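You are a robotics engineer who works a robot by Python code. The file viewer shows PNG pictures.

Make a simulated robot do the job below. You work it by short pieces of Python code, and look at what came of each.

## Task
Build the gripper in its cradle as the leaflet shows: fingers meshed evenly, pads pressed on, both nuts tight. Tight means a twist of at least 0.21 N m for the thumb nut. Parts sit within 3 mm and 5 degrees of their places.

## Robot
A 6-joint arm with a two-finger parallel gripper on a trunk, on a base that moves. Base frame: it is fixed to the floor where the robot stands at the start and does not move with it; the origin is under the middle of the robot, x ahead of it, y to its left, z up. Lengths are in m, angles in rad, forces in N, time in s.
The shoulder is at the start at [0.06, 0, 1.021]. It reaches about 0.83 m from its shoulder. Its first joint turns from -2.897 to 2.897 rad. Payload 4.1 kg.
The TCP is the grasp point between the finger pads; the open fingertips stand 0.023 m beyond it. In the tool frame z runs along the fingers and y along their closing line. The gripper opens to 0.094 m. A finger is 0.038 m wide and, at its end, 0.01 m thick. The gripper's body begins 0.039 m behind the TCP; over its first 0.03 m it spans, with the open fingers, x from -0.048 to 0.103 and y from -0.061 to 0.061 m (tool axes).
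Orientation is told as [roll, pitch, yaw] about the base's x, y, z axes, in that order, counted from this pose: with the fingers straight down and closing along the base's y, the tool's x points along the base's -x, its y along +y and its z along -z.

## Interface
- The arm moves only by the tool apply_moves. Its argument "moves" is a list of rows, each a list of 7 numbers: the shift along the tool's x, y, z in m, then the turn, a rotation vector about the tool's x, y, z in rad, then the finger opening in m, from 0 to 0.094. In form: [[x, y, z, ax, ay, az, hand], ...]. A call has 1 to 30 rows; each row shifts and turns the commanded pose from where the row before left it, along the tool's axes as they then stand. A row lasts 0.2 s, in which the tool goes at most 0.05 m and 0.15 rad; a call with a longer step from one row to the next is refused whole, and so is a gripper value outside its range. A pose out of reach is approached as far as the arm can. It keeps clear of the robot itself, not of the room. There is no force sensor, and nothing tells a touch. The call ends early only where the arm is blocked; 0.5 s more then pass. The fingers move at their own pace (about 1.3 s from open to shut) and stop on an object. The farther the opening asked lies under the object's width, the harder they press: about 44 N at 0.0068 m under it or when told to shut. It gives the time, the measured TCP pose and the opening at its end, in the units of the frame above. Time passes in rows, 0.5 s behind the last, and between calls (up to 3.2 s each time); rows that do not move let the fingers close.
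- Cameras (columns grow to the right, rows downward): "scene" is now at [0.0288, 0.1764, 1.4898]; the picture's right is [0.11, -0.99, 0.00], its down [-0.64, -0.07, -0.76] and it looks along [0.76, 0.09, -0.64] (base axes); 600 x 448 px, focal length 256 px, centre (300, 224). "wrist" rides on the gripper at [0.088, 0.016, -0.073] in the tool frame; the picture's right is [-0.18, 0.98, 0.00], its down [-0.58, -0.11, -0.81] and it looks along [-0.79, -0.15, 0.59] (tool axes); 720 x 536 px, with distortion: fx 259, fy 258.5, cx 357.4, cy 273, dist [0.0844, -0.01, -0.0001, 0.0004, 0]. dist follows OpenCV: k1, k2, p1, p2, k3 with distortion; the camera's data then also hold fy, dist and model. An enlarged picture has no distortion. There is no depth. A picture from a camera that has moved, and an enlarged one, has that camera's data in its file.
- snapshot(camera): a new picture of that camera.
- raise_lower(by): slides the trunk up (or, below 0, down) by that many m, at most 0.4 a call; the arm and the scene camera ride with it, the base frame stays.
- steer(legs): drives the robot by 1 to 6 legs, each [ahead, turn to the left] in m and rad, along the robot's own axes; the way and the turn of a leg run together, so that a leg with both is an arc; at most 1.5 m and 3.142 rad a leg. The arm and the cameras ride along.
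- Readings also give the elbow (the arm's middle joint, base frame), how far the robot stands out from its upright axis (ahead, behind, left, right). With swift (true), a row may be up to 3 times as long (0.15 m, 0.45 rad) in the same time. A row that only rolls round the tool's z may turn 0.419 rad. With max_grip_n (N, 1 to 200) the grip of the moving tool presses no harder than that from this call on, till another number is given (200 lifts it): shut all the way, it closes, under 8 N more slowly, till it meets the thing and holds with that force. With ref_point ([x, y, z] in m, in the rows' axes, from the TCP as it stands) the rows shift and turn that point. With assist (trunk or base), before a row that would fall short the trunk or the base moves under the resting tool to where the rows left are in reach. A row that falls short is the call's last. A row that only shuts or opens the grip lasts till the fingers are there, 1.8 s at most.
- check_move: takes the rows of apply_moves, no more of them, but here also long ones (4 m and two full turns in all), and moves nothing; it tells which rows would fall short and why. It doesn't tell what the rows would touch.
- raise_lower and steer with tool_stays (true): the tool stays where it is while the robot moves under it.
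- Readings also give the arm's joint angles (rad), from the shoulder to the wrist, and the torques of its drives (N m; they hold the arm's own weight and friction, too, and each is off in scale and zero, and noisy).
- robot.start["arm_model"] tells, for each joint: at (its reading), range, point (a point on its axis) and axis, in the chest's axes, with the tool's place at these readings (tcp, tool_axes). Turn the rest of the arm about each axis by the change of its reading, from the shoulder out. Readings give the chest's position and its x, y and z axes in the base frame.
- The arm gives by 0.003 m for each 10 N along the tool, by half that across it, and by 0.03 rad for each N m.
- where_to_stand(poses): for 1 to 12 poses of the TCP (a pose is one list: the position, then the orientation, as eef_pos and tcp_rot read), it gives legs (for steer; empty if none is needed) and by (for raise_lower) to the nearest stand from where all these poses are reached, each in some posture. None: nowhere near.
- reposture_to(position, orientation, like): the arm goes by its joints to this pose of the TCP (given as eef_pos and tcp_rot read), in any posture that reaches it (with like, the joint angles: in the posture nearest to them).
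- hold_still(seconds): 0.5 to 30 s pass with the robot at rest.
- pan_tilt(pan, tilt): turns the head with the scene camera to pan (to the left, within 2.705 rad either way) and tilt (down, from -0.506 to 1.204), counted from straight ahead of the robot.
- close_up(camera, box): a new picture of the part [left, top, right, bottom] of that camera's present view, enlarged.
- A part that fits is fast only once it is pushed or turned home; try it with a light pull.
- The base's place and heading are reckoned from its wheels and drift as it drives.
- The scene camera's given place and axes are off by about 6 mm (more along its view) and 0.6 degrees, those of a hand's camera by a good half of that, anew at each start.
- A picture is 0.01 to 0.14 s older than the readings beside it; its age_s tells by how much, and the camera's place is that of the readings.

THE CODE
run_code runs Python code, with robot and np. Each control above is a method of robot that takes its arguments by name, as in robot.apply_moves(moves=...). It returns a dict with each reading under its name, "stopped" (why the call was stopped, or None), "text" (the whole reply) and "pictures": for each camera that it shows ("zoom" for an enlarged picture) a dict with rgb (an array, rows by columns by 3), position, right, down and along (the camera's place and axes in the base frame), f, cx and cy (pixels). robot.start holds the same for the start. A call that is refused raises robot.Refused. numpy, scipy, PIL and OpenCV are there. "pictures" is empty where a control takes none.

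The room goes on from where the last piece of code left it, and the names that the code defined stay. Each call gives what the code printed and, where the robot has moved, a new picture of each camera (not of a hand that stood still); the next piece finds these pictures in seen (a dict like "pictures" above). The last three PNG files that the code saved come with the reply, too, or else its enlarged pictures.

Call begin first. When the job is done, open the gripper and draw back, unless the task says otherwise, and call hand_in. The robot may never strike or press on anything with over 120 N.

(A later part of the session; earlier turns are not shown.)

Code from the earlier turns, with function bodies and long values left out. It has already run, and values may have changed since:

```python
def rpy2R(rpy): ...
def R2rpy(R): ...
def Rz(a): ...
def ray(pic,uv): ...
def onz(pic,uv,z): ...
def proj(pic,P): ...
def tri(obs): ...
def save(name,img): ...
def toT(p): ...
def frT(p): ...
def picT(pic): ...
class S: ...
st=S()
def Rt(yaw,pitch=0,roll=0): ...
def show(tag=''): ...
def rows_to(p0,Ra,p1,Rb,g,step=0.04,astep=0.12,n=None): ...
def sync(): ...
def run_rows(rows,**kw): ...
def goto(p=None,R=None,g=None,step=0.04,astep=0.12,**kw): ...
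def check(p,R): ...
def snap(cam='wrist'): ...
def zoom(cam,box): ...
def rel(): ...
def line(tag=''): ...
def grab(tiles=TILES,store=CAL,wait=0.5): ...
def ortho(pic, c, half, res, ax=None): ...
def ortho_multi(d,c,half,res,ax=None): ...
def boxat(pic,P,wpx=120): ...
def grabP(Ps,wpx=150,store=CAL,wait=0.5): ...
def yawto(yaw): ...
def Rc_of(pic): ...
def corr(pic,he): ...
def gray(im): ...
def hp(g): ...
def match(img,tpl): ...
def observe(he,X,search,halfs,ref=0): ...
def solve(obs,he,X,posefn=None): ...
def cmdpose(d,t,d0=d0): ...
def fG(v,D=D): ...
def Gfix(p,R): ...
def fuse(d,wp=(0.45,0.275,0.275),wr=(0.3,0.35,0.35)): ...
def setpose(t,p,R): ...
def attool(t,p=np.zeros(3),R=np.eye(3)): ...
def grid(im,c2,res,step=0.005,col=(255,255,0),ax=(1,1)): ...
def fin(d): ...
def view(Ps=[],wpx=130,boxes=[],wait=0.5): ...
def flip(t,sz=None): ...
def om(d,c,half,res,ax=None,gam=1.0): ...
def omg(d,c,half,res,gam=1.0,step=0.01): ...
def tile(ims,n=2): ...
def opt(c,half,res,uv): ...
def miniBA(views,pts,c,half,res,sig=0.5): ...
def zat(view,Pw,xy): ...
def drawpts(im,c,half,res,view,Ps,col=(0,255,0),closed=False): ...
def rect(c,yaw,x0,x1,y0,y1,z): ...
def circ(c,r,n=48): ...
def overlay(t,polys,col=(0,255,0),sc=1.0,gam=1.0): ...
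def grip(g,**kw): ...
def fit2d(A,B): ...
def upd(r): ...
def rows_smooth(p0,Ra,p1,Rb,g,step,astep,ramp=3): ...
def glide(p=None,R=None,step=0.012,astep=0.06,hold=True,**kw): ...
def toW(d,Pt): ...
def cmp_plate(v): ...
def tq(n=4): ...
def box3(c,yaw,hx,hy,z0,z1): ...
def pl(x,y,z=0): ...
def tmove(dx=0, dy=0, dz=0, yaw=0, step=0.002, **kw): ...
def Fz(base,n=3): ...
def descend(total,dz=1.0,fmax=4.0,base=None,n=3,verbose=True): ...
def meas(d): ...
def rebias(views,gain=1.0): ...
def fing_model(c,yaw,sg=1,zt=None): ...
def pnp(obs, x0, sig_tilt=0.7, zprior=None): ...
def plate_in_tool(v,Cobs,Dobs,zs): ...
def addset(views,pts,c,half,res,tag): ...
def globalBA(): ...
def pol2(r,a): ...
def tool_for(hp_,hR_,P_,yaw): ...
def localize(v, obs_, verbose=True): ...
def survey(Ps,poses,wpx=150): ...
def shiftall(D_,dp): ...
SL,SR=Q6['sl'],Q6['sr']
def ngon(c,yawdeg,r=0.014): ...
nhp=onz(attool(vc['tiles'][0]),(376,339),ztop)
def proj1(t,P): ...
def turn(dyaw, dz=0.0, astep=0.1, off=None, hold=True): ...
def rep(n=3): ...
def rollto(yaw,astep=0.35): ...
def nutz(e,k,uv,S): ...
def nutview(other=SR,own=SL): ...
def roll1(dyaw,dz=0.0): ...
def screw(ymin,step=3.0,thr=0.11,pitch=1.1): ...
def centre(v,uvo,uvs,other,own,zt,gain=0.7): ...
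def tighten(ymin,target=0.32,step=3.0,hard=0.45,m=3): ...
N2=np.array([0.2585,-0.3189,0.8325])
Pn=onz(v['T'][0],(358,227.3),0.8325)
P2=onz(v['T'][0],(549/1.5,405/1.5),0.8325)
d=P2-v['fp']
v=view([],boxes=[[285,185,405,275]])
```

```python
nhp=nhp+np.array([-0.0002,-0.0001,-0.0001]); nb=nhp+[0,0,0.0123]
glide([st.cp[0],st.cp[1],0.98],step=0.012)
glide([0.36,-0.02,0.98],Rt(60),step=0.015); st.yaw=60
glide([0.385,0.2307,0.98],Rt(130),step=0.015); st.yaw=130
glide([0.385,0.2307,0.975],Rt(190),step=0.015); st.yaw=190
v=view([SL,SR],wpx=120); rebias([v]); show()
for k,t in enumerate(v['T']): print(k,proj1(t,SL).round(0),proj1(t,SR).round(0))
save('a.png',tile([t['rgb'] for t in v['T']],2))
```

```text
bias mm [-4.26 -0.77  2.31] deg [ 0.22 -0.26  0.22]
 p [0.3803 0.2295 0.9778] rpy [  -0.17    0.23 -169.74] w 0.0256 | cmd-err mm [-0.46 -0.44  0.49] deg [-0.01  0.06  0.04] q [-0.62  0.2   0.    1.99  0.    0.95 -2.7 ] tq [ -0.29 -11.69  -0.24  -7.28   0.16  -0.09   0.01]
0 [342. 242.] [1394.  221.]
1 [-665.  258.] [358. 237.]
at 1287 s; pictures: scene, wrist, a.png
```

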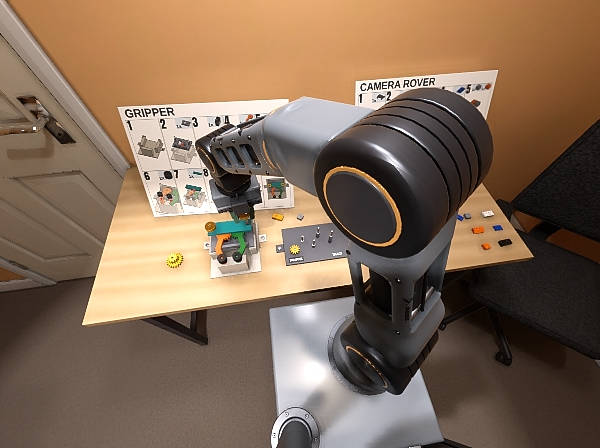

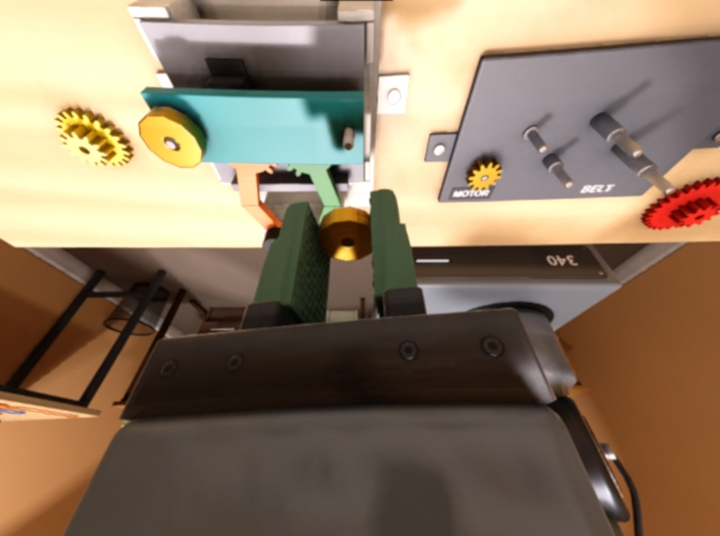

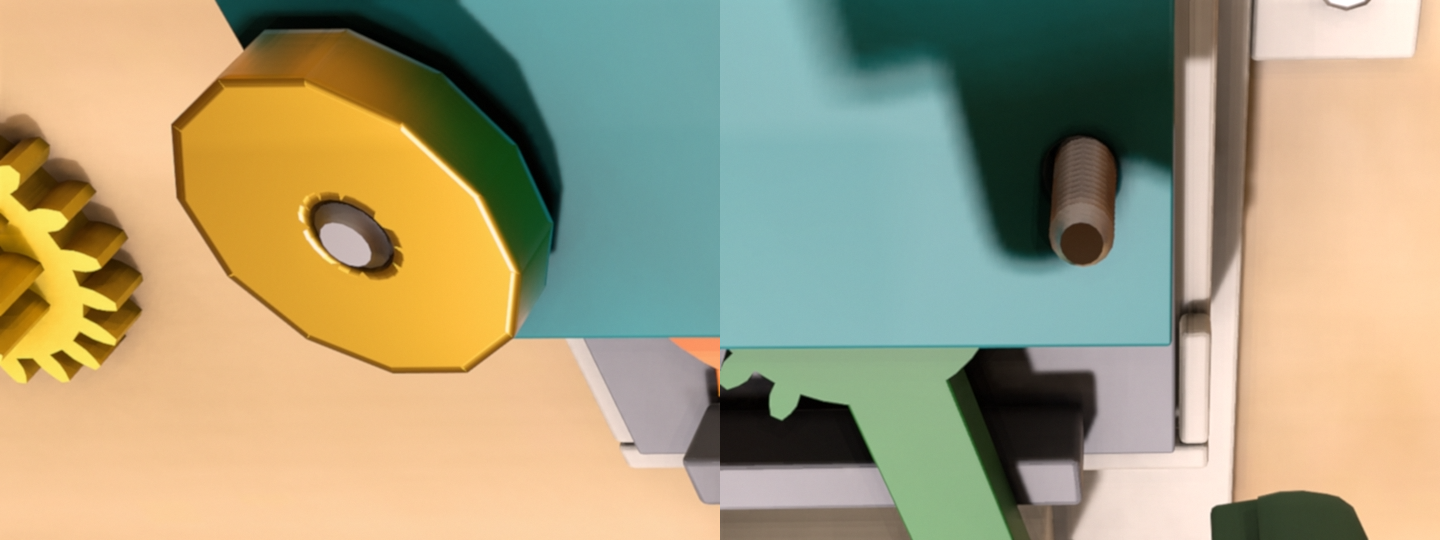

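```python
e=localize(v,[(0,(345,244),SL),(1,(361,243),SR)])
st.cp=e['fp'].copy()
Rn=Rt(190)
tgt=SR+[0,0,0.014]-Rn@nb
glide(tgt,Rn,step=0.006)
v=view([SL],wpx=120,boxes=[[285,150,405,240],[285,185,405,275]]); show()
for k,t in enumerate(v['T']): print(k,proj1(t,SL).round(0),proj1(t,SR).round(0), proj1(t,toW(v,nhp)[0]).round(0))
save('a.png',tile([t['rgb'] for t in v['T']],2))
```

```text
loc [ 0.29  0.21 -0.14] res [0.13 0.14]
 p [0.3961 0.2309 0.9497] rpy [   0.11    0.06 -170.14] w 0.0256 | cmd-err mm [-0.43  0.28  1.99] deg [-0.1  -0.08 -0.14] q [-0.6   0.29  0.    1.97 -0.    0.89 -2.71] tq [ -0.32 -12.99  -0.74  -7.17   0.17  -0.08   0.04]
0 [353. 272.] [1421.  246.] [1412.  478.]
1 [-666.  346.] [384. 321.] [375. 549.]
2 [-664.  139.] [384. 114.] [375. 342.]
at 1290 s; pictures: scene, wrist, a.png
```

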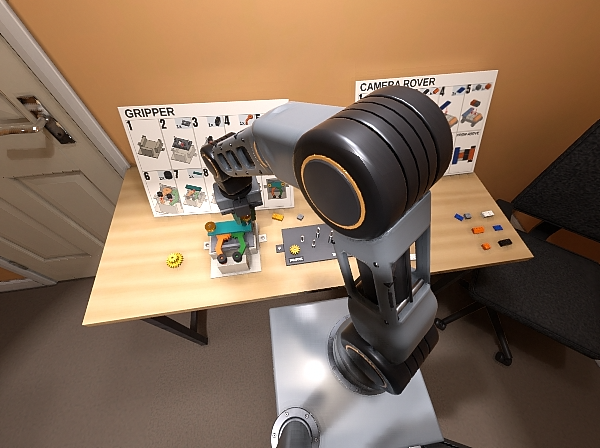

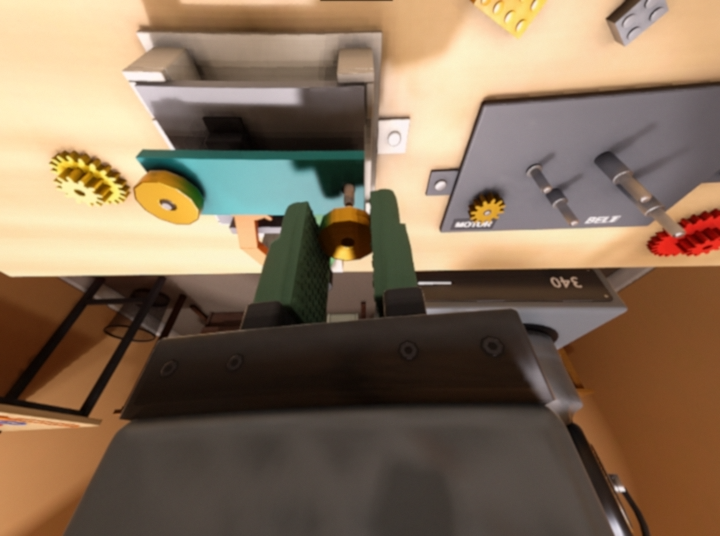

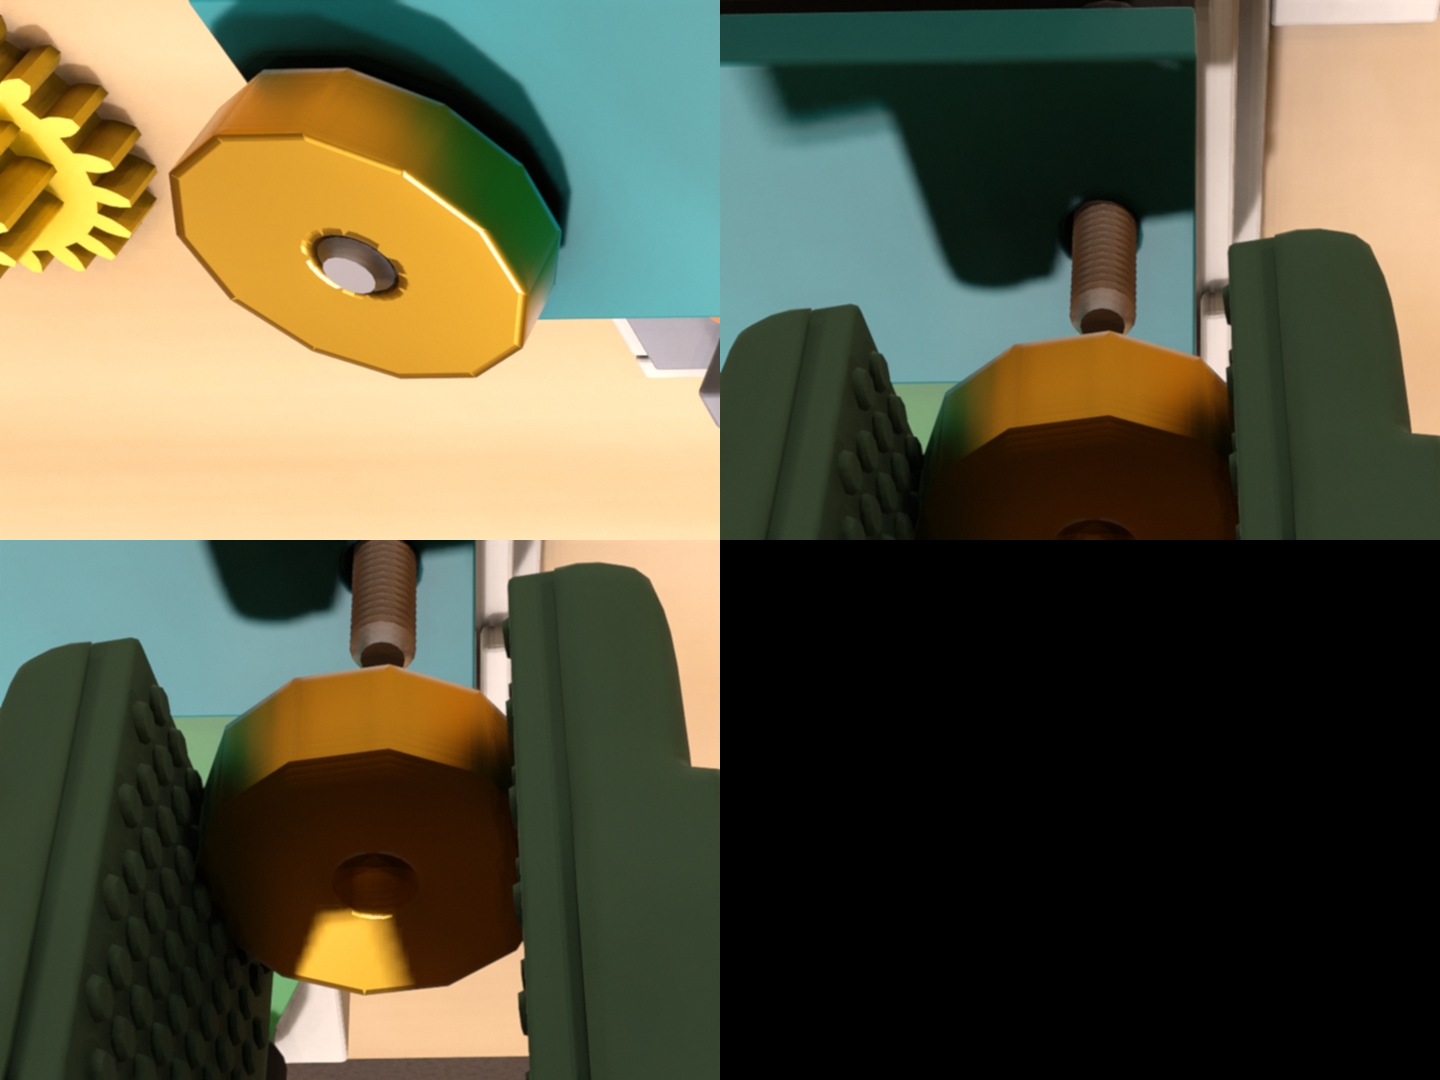

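```python
e=localize(v,[(0,(349,276),SL),(1,(382,326),SR)])
d=SR-toW(e,nb)[0]; print(d*1000)
st.cp=e['fp'].copy()
glide(st.cp+[d[0],d[1],d[2]+0.003],step=0.003)
base=tq(5); print(base)
ok,_=descend(12,1.0,fmax=3.0,base=base)
if ok: ok,_=descend(3,0.5,fmax=2.4,base=base)
print(ok)
v=nutview(SL,SR); show()
```

```text
loc [ 0.11 -0.19 -0.5 ] res [0.05 0.06]
[ -0.0382  -0.0469 -14.2974]
[ -0.18 -13.46  -0.56  -7.08   0.15  -0.07  -0.01]
z 0.9357 F 0.6 [ 0.3 -0.4  0.6] [-0.1  -0.08 -0.14] [ -0.13 -13.22  -0.34  -7.15   0.15  -0.08  -0.02]
z 0.9347 F 0.4 [0.4 0.4 0.1] [-0.1  -0.08 -0.14] [ -0.45 -13.28  -0.49  -7.19   0.11  -0.09   0.02]
z 0.9337 F 0.1 [0.1 1.1 0.7] [-0.1  -0.08 -0.14] [ -0.26 -13.41  -0.45  -7.09   0.15  -0.09   0.02]
z 0.9327 F 1.1 [-1.2  0.7 -0. ] [-0.23 -0.04 -0.14] [ -0.49 -13.01  -0.3   -7.07   0.18  -0.18   0.02]
z 0.9317 F 0.0 [-0.1  0.   0.3] [-0.23 -0.04 -0.14] [ -0.35 -13.46  -0.47  -7.26   0.19  -0.14   0.  ]
z 0.9307 F 0.1 [ 0.7 -0.2  0.1] [-0.23 -0.04 -0.14] [ -0.23 -13.41  -0.4   -7.29   0.15  -0.13   0.01]
z 0.9297 F 0.0 [ 0.6 -0.5  0.7] [-0.1  -0.08 -0.14] [ -0.35 -13.45  -0.32  -7.28   0.11  -0.05   0.01]
z 0.9287 F 0.1 [-0.6  1.3 -0.1] [-0.1  -0.08 -0.14] [ -0.09 -13.41  -0.5   -7.04   0.12  -0.07  -0.  ]
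z 0.9277 F -0.0 [-1.3  2.  -1.1] [-0.1  -0.08 -0.14] [ -0.19 -13.48  -0.22  -7.01   0.13  -0.08  -0.02]
z 0.9267 F -0.4 [ 0.   0.3 -1.4] [-0.1  -0.08 -0.14] [ -0.33 -13.62  -0.47  -7.33   0.15  -0.14   0.01]
z 0.9257 F 0.2 [-0.4 -1.  -0.7] [-0.1  -0.08 -0.14] [ -0.4  -13.38  -0.45  -6.99   0.09  -0.06  -0.01]
z 0.9247 F -3.2 [-0.2  0.2 -0.3] [-0.28 -0.05 -0.2 ] [ -0.18 -14.77  -0.42  -7.74   0.14  -0.1   -0.01]
z 0.9242 F -3.0 [-0.1  0.1  0.3] [-0.28 -0.05 -0.2 ] [ -0.11 -14.67  -0.49  -7.95   0.15  -0.16  -0.  ]
z 0.9237 F -2.6 [-0.1  0.1  0.8] [-0.28 -0.05 -0.2 ] [ -0.09 -14.54  -0.47  -7.75   0.15  -0.21  -0.02]
z 0.9232 F -1.4 [-0.1  0.1  0.8] [-0.15 -0.14 -0.2 ] [ -0.15 -14.04  -0.34  -7.25   0.14  -0.17  -0.02]
z 0.9227 F 0.4 [-0.2  0.2  1.3] [-0.15 -0.14 -0.2 ] [ -0.32 -13.29  -0.36  -7.14   0.17  -0.14  -0.03]
z 0.9222 F 2.7 [-0.2  0.2  1.8] [-0.16 -0.09 -0.2 ] [ -0.18 -12.36  -0.44  -6.41   0.2   -0.17  -0.03]
False
0 [1564.  247.] [347. 273.] [1560.  262.]
1 [378. 326.] [-796.  352.] [375. 342.]
2 [371. 233.] [-2732.   301.] [363. 273.]
[[0.3959 0.2309 0.8966]]
 p [0.3963 0.2309 0.924 ] rpy [   0.17    0.06 -170.2 ] w 0.0248 | cmd-err mm [-0.22  0.18  1.79] deg [-0.16 -0.09 -0.2 ] q [-0.6   0.33  0.    1.99 -0.    0.82 -2.7 ] tq [ -0.45 -12.46  -0.44  -6.49   0.14  -0.21  -0.03]
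at 1325 s; pictures: scene, wrist, a.png
```

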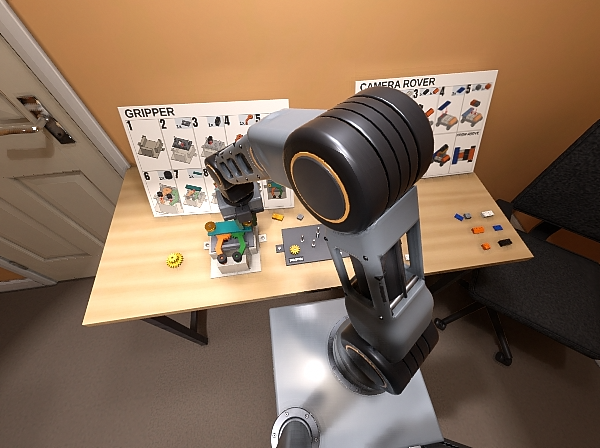

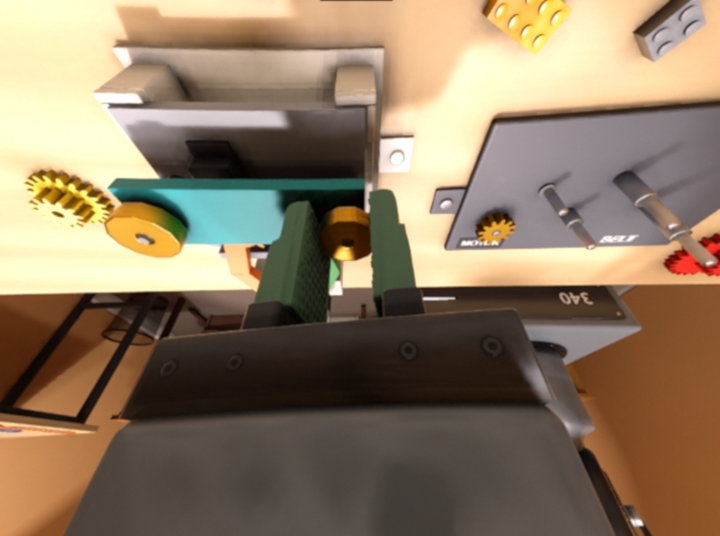

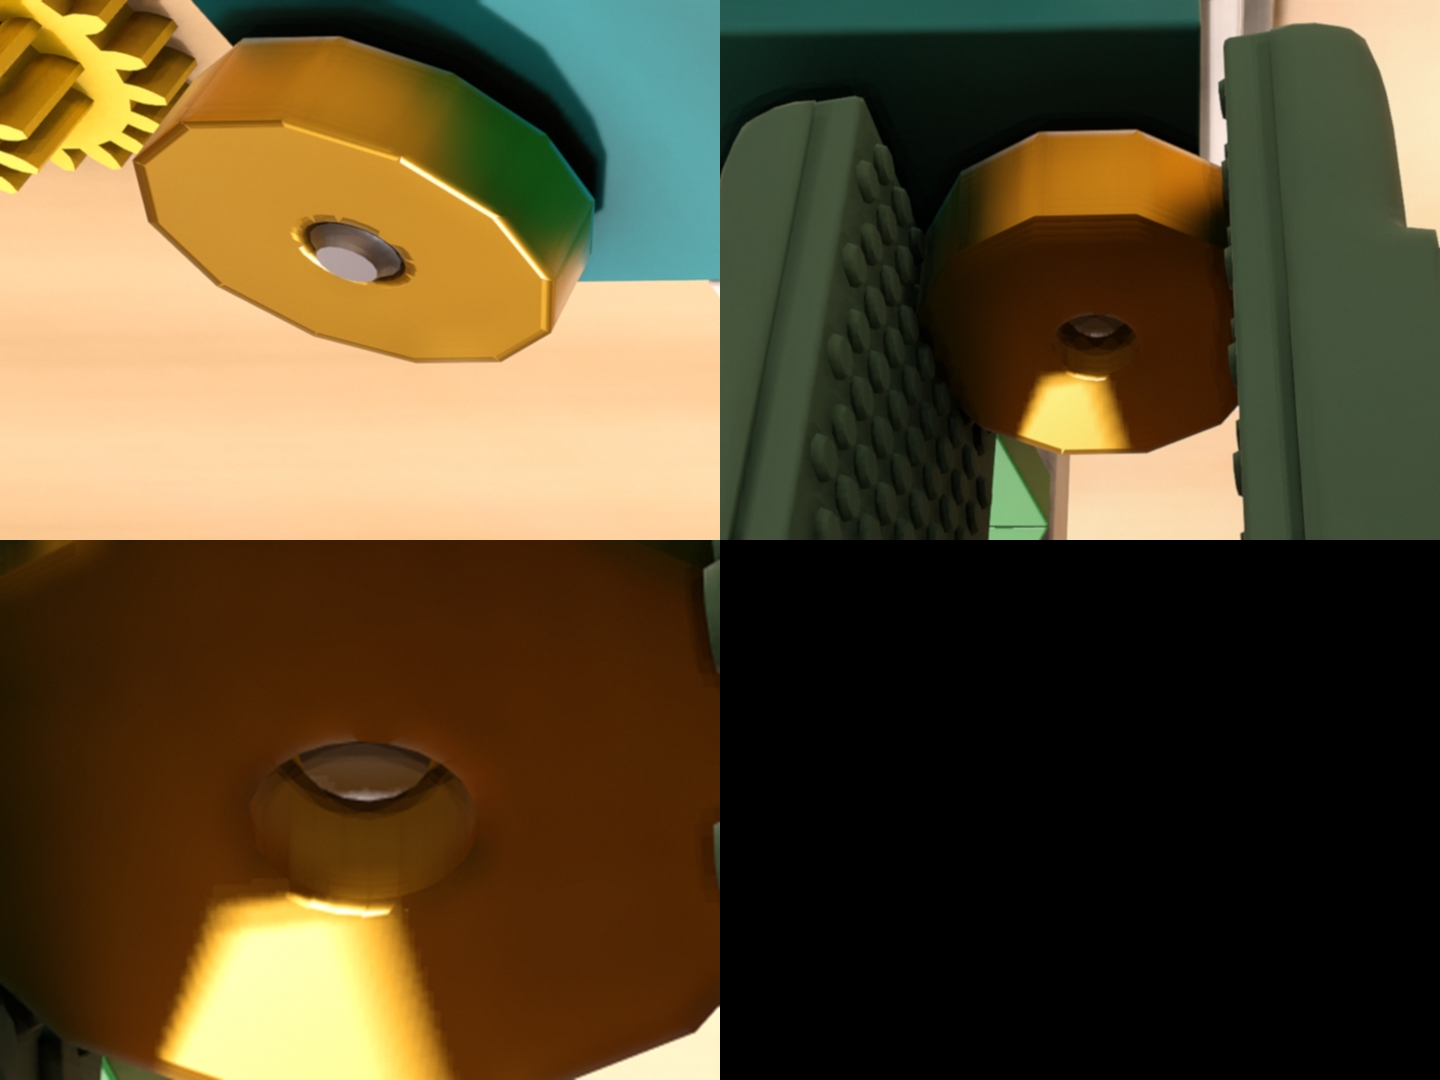

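```python
hit=screw(-125,step=9,thr=0.12)
if not hit:
    print(grip(0.042)); rollto(st.yaw+315,astep=0.25); show(); v=nutview(SL,SR)
```

```text
stroke: n 35 tq7 mean by fifths [0.043, 0.054, 0.059, 0.026, 0.027] F [2.4, 1.5, 3.5, 3.0, 3.4] wall 34
0.042
 p [0.3965 0.2312 0.922 ] rpy [  -0.06   -0.06 -169.91] w 0.042 | cmd-err mm [0.03 0.51 0.71] deg [0.05 0.07 0.09] q [-0.6   0.34  0.    1.99  0.    0.82 -2.72] tq [ -0.69 -13.14  -0.34  -6.74   0.2   -0.06  -0.04]
0 [1577.  249.] [351. 273.] [1572.  250.]
1 [381. 341.] [-802.  364.] [375. 342.]
2 [378. 271.] [-2749.   332.] [363. 273.]
[[0.3959 0.2311 0.895 ]]
at 1351 s; pictures: scene, wrist, a.png
```

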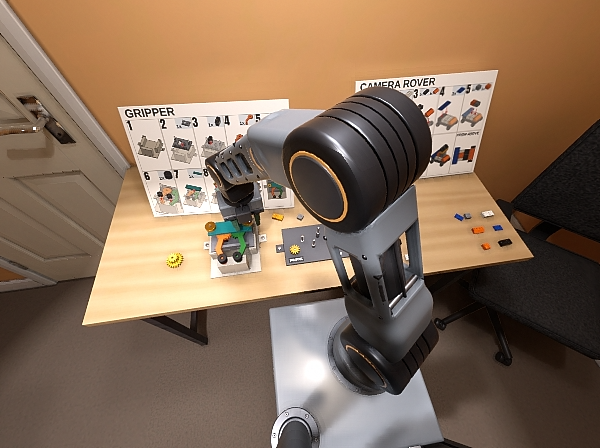

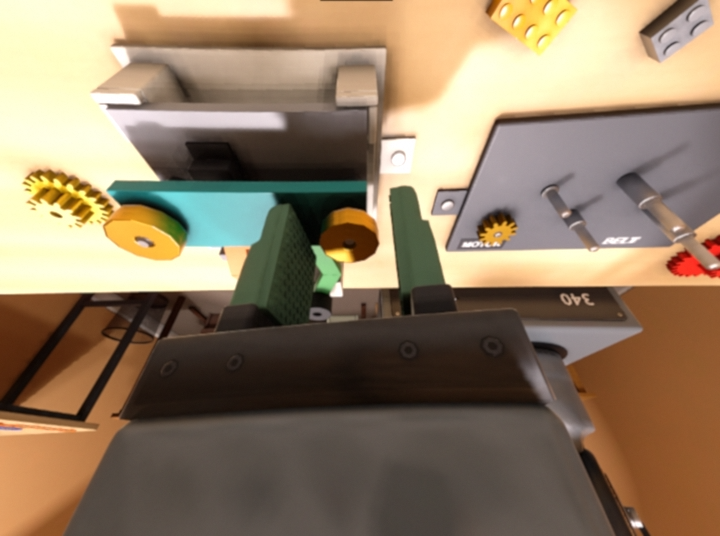

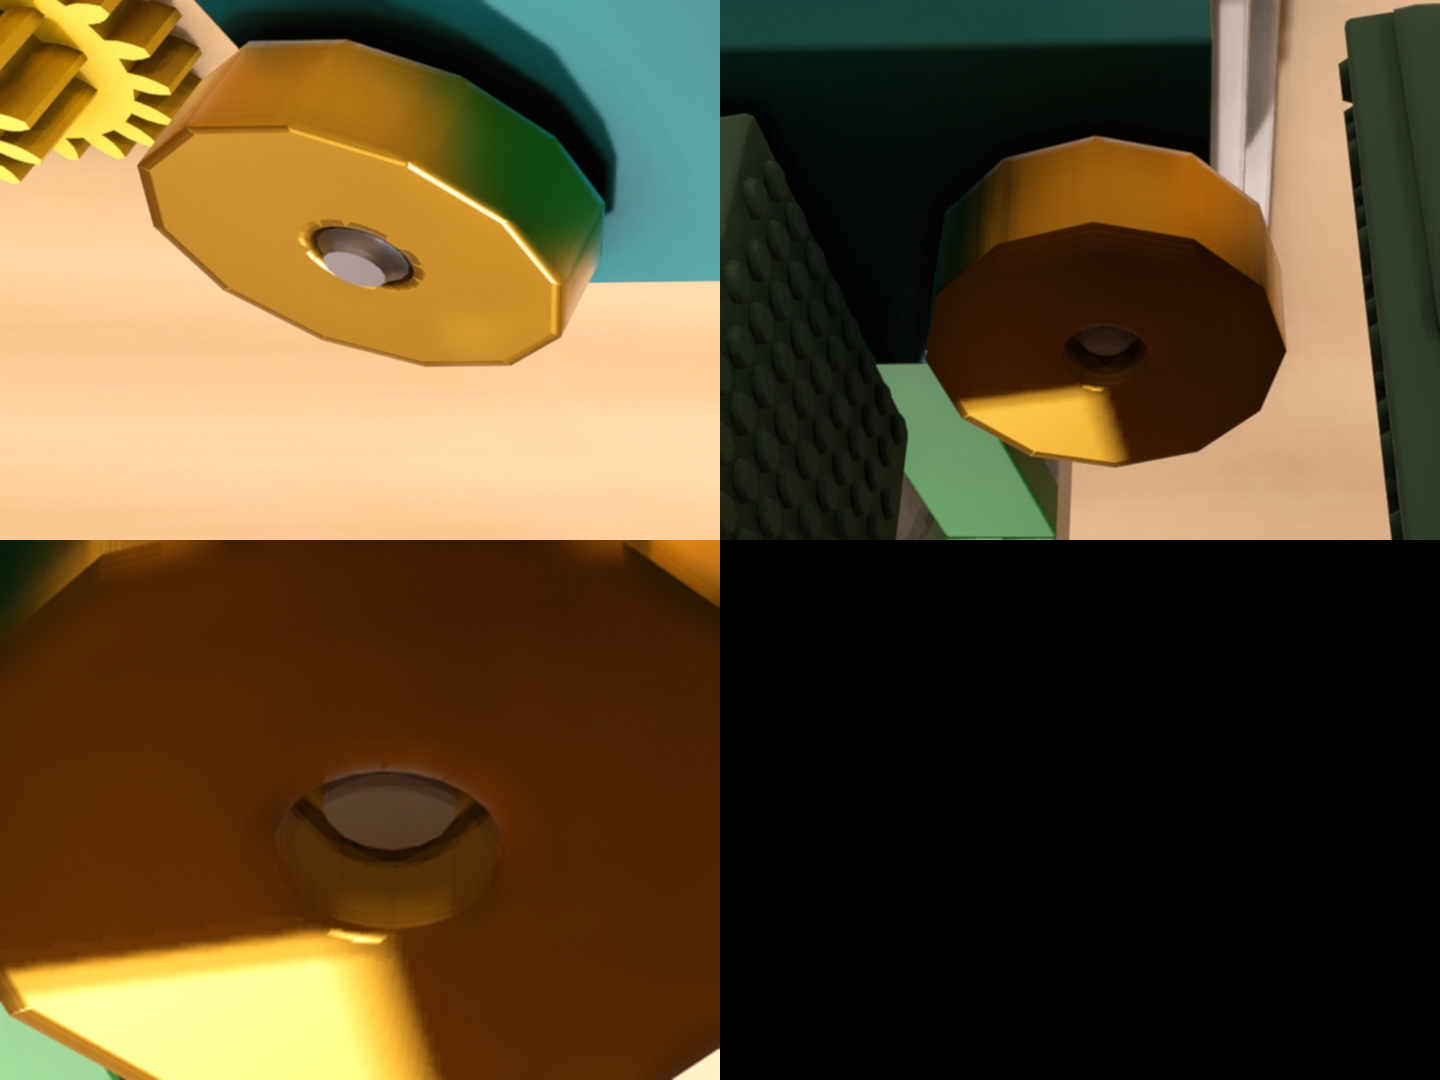

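```python
tmove(dy=0.5,step=0.001)
for k in range(2):
    print(grip(0.0)); 
    hit=screw(-125,step=9,thr=0.12,pitch=1.0)
    if hit: break
    print(grip(0.042)); rollto(st.yaw+315,astep=0.25); show()
v=nutview(SL,SR)
```

```text
0.0248
stroke: n 35 tq7 mean by fifths [0.036, 0.031, 0.044, 0.026, 0.044] F [-1.2, -0.8, 0.1, -0.3, -0.8] wall 37
0.042
 p [0.3971 0.2303 0.9205] rpy [   0.29   -0.17 -169.74] w 0.042 | cmd-err mm [0.54 0.1  0.11] deg [-0.31  0.12  0.26] q [-0.6   0.34  0.    1.99 -0.    0.82 -2.72] tq [ -0.38 -13.99  -0.47  -6.72   0.11  -0.13   0.08]
0.0249
stroke: n 35 tq7 mean by fifths [0.036, 0.041, 0.05, 0.046, 0.034] F [-0.1, -0.5, 0.6, 0.9, 0.4] wall 42
0.0419
 p [0.3964 0.2308 0.9197] rpy [  -0.29   -0.29 -169.8 ] w 0.0419 | cmd-err mm [-0.22  0.64  0.21] deg [0.23 0.33 0.2 ] q [-0.6   0.34  0.    1.99  0.01  0.81 -2.73] tq [  0.02 -14.03  -0.52  -6.22   0.24  -0.16   0.  ]
0 [1588.  251.] [350. 271.] [1589.  232.]
1 [374. 360.] [-820.  380.] [375. 342.]
2 [358. 322.] [-2797.   374.] [363. 273.]
[[0.3959 0.2306 0.893 ]]
at 1405 s; pictures: scene, wrist, a.png
```

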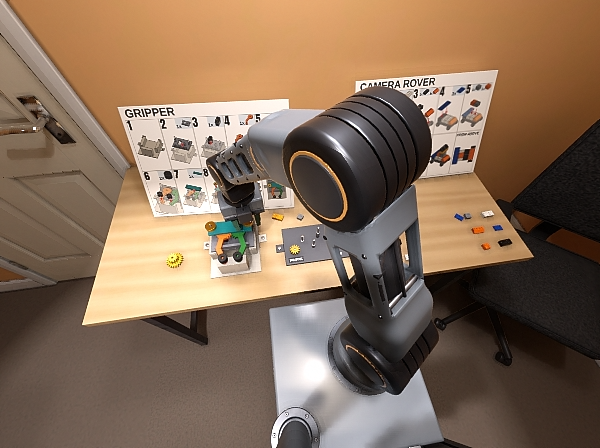

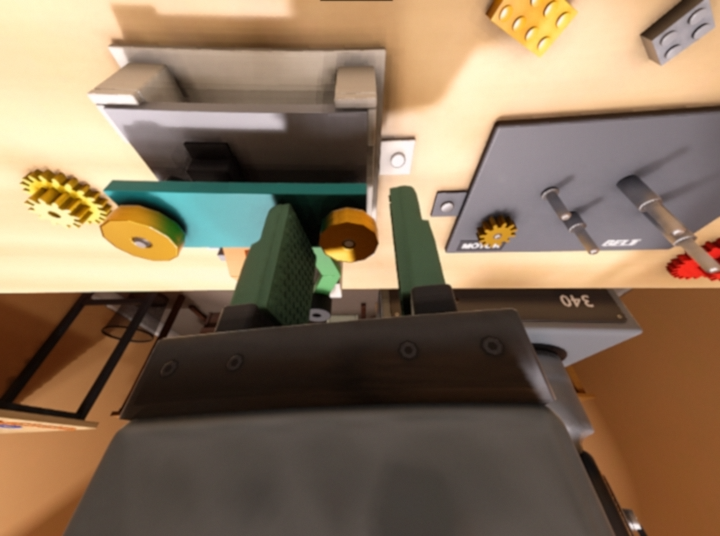

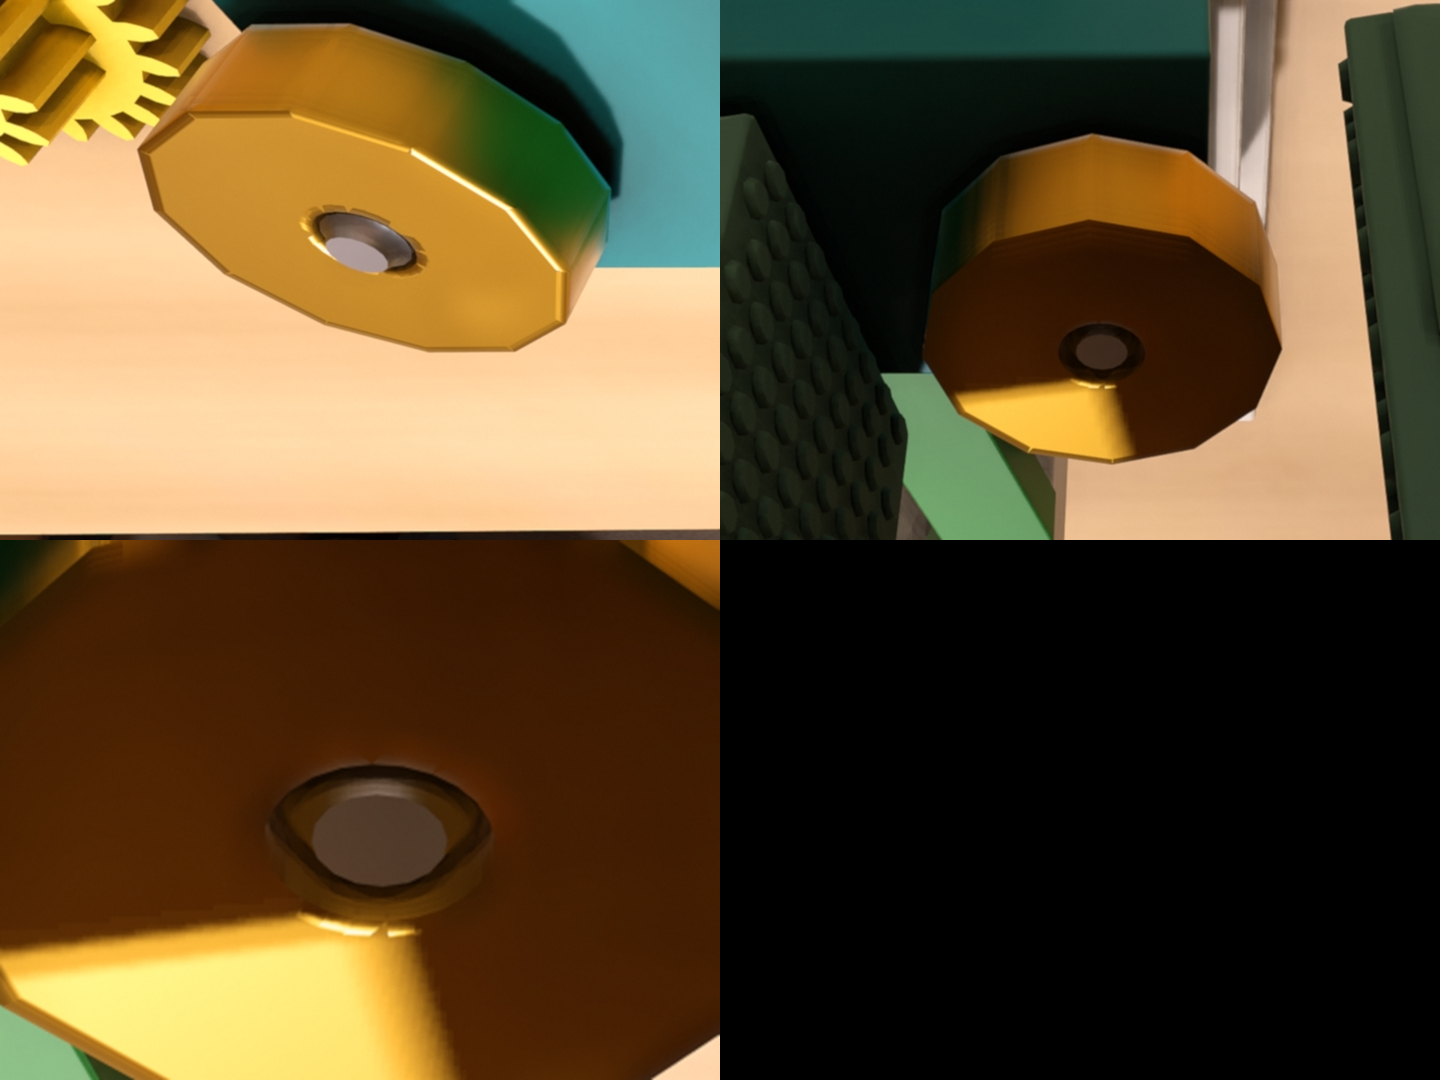

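```python
glide(st.cp+[0,0,0.001],step=0.001)
for k in range(2):
    print(grip(0.0)); 
    hit=screw(-125,step=(7.5 if k==0 else 5),thr=0.13,pitch=1.0)
    if hit: break
    print(grip(0.042)); rollto(st.yaw+315,astep=0.25); show()
show()
```

```text
0.0248
stroke: n 42 tq7 mean by fifths [0.039, 0.008, 0.034, 0.045, 0.054] F [0.1, 0.5, 0.3, 0.9, 0.2] wall 55
0.042
 p [0.3972 0.2294 0.9201] rpy [   0.17   -0.4  -169.91] w 0.042 | cmd-err mm [ 0.59 -0.79  0.55] deg [-0.24  0.36  0.09] q [-0.6   0.34  0.    1.99  0.    0.82 -2.72] tq [  0.08 -13.23  -0.55  -6.82   0.22  -0.04   0.03]
0.0246
twist [  0.99 -14.69  -0.33  -8.94  -0.3   -0.79   0.11]
[[45.     0.12   0.347  0.368  0.025 -0.59  -0.83 ]
 [40.     0.08   0.019 -2.869  0.025 -0.79  -0.63 ]
 [35.     0.11   0.377 -0.589  0.025 -0.33  -0.81 ]
 [30.     0.06   0.163 -0.392  0.025  0.9   -0.71 ]
 [25.     0.15   0.063 -0.466  0.025  1.68  -0.72 ]
 [20.     0.13   0.251 -2.869  0.025  0.83  -0.9  ]
 [15.     0.14   0.209 -2.6    0.025  0.94  -0.73 ]
 [10.     0.14   0.053 -2.673  0.025  1.1   -0.97 ]
 [ 5.     0.12   0.355 -2.526  0.025  0.76  -0.88 ]
 [ 0.     0.17   0.255 -2.281  0.025  0.98  -0.87 ]]
 p [0.3942 0.2301 0.9209] rpy [-0.11  0.34 -0.03] w 0.0246 | cmd-err mm [-2.37 -0.08  1.96] deg [-0.11  0.34 -0.03] q [-0.6   0.34  0.    1.99  0.    0.82  0.6 ] tq [  1.04 -14.75  -0.29  -8.93  -0.32  -0.73   0.09]
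at 1466 s; pictures: scene, wrist
```

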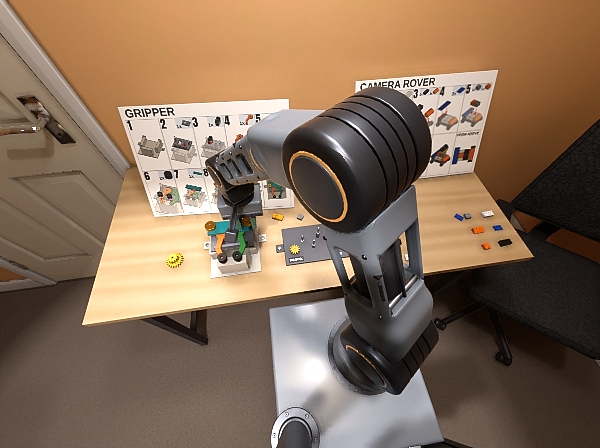

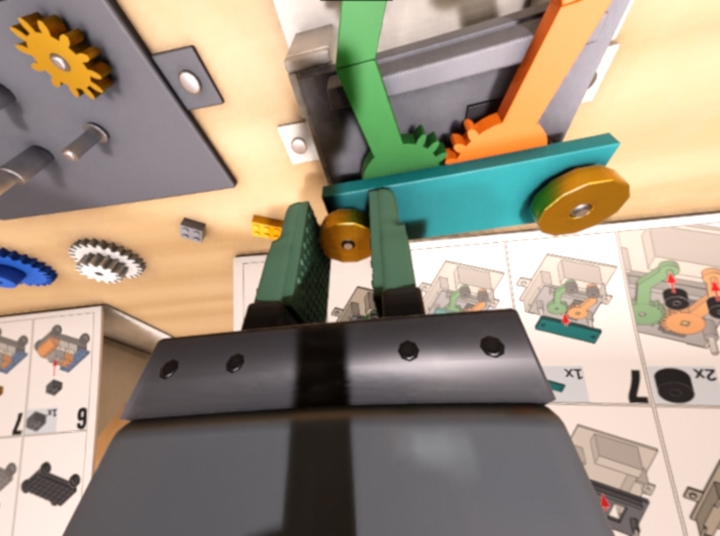

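```python
print(grip(0.042)); rollto(st.yaw+180,astep=0.25); show()
v=nutview(SL,SR)
```

```text
0.0417
 p [0.3949 0.232  0.9205] rpy [   0.23   -0.29 -179.94] w 0.0417 | cmd-err mm [-1.68  1.8   1.56] deg [-0.23  0.29  0.06] q [-0.61  0.34  0.    1.99 -0.    0.82 -2.54] tq [  0.2  -13.34  -0.5   -6.74   0.09  -0.11   0.  ]
0 [1433.  115.] [348. 270.] [1431.   94.]
1 [377. 361.] [-678.  513.] [375. 342.]
2 [369. 325.] [-2421.   725.] [363. 273.]
[[0.3957 0.2309 0.8927]]
at 1471 s; pictures: scene, wrist, a.png
```

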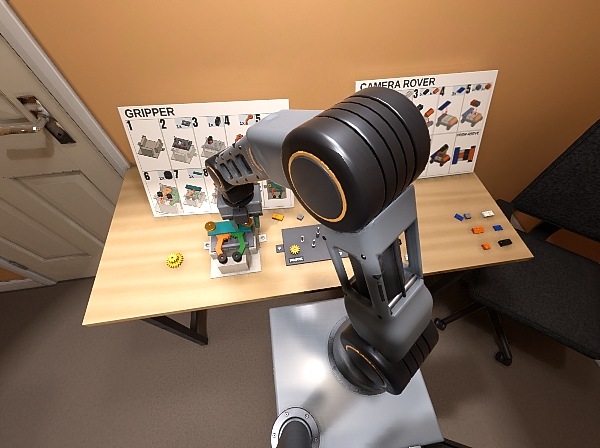

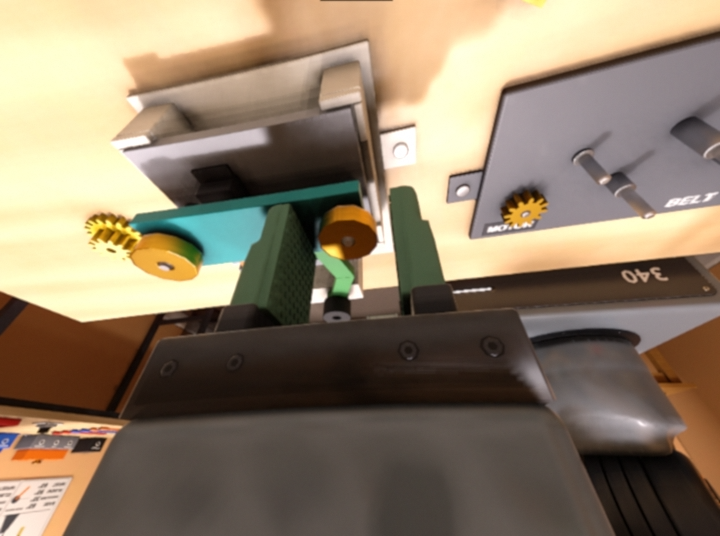

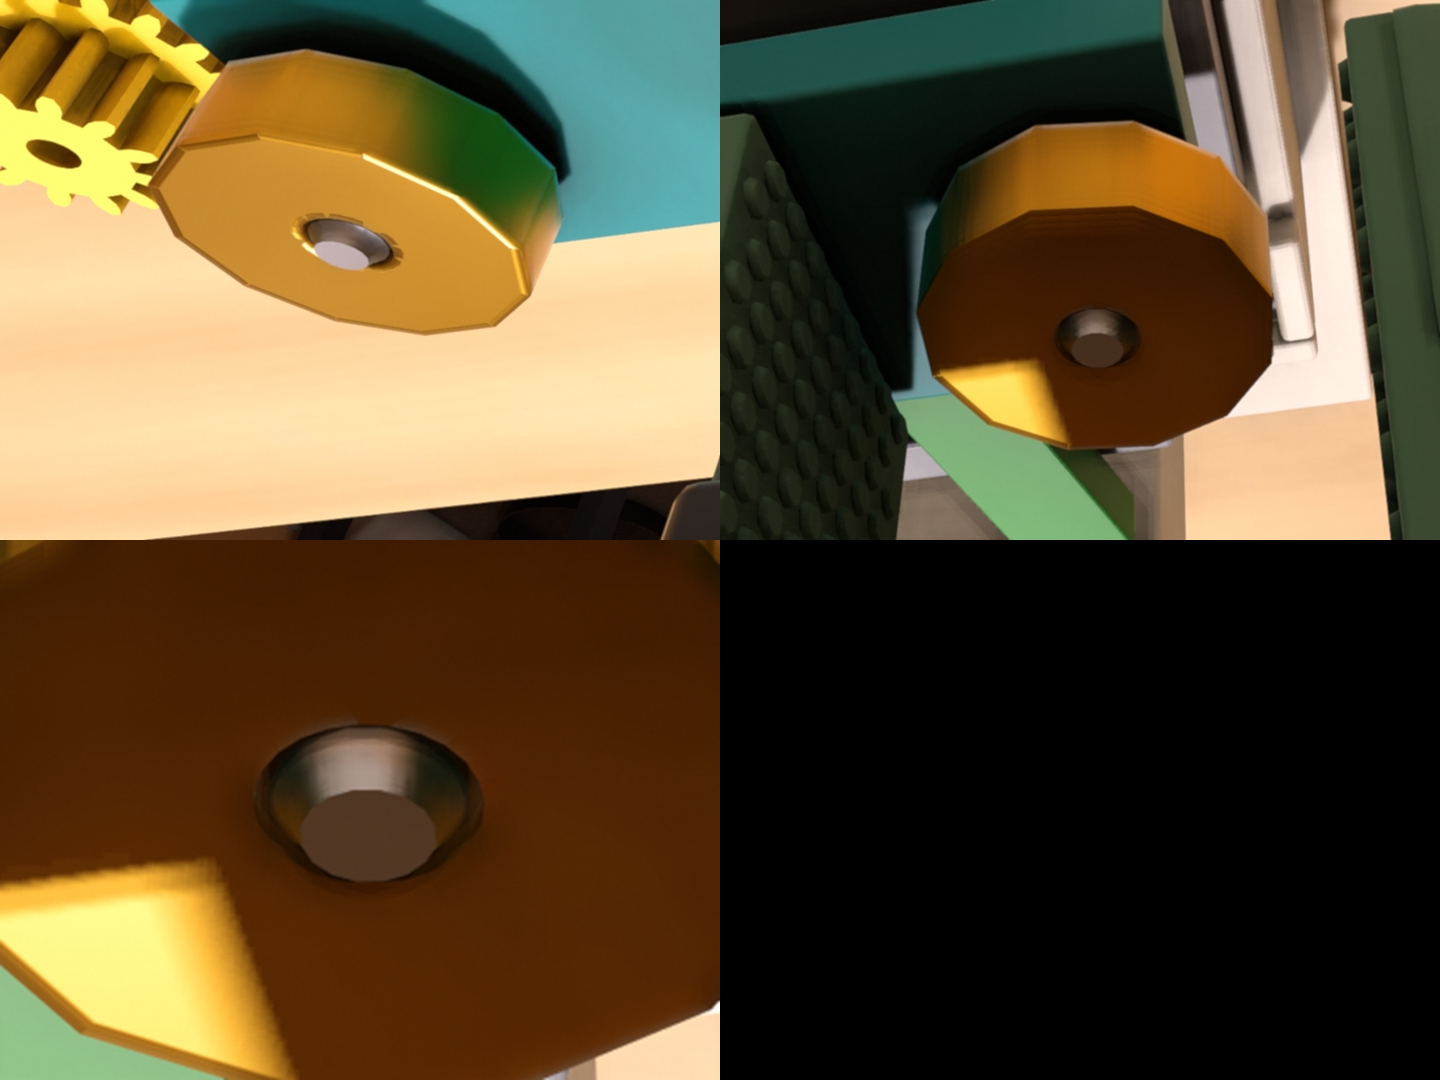

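```python
centre(v,(342,255),(378,350),SL,SR,0.9195)
print(grip(0.0)); rep()
print(tighten(st.yaw-180,target=0.385,hard=0.5))
v=nutview(SL,SR)
```

```text
loc [-1.08  0.21  0.44] res [0.24 0.2 ]
tool [0.3953 0.231  0.9196] cmd [0.3966 0.2302 0.9189] d mm [ 0.53 -0.33 -0.14]
0.0246
yaw 180.0 zc 0.9195 z 0.9202 F 0.5 [ 0.8 -1.   0.7] [-0.17  0.29  0.18] w 0.0246 [ -0.34 -13.25  -0.61  -6.6    0.13  -0.04  -0.01] q7 -2.54
[177.     0.14   0.71  -1.33  24.6   -0.1   -0.22]
[174.     0.19   0.62   1.3   24.6    0.88  -0.29]
[171.     0.22   0.7   -0.12  24.6    0.63  -0.49]
[168.     0.19   0.49  -0.44  24.6    0.2   -0.11]
[165.     0.16   0.56  -0.29  24.6    0.66  -0.42]
[162.     0.17   0.47  -1.6   24.6   -0.09  -0.21]
[159.     0.2    0.66  -1.23  24.6   -0.2   -0.67]
[156.     0.24   0.67  -0.17  24.6   -0.16  -0.25]
[153.     0.17   0.29   1.79  24.6    0.72  -0.32]
[150.     0.24   0.66  -0.64  24.6   -0.02  -0.25]
[147.     0.2    0.56  -0.79  24.6    0.95  -0.52]
[144.     0.23   0.53   1.13  24.6    1.    -0.35]
[141.     0.22   0.72  -1.72  24.6   -0.75  -0.6 ]
[138.     0.29   0.63   1.28  24.6   -0.13  -0.53]
[135.     0.26   0.65  -0.56  24.6   -0.25  -0.33]
[132.     0.28   0.84  -1.01  24.6    0.77  -0.4 ]
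[129.     0.31   0.57   0.2   24.6   -0.36  -0.77]
[126.     0.31   0.82   1.15  24.6    0.98  -0.37]
[123.     0.2    0.21   0.59  24.6    0.84  -0.47]
[120.     0.32   0.29  -1.03  24.6   -0.07  -0.35]
[117.     0.33   0.88  -1.1   24.6   -1.04  -0.53]
[114.     0.3    0.73  -0.07  24.6   -1.12  -0.44]
[111.     0.33   0.58  -0.59  24.6   -1.34  -0.45]
[108.     0.37   0.6    1.06  24.6   -0.33  -0.62]
[105.     0.33   0.74   0.34  24.6   -0.4   -0.65]
[102.     0.34   0.59  -1.3   24.6   -0.13  -0.77]
[99.    0.33  0.78  1.23 24.6  -0.11 -0.72]
[96.    0.43  0.8   0.93 24.6  -1.   -0.58]
[93.    0.31  0.88 -0.29 24.6  -0.35 -0.79]
[90.    0.4   1.07  0.05 24.6  -1.22 -0.45]
[87.    0.38  0.97 -0.86 24.6  -0.07 -0.82]
[84.    0.36  0.82 -0.22 24.6   0.03 -0.79]
[81.    0.42  1.13  0.32 24.6  -0.25 -0.67]
True
0 [  81. -216.] [363. 273.] [  77. -238.]
1 [380. 364.] [660. 850.] [375. 342.]
2 [375. 331.] [1115. 1615.] [363. 273.]
[[0.3961 0.2302 0.8929]]
at 1492 s; pictures: scene, wrist, a.png
```

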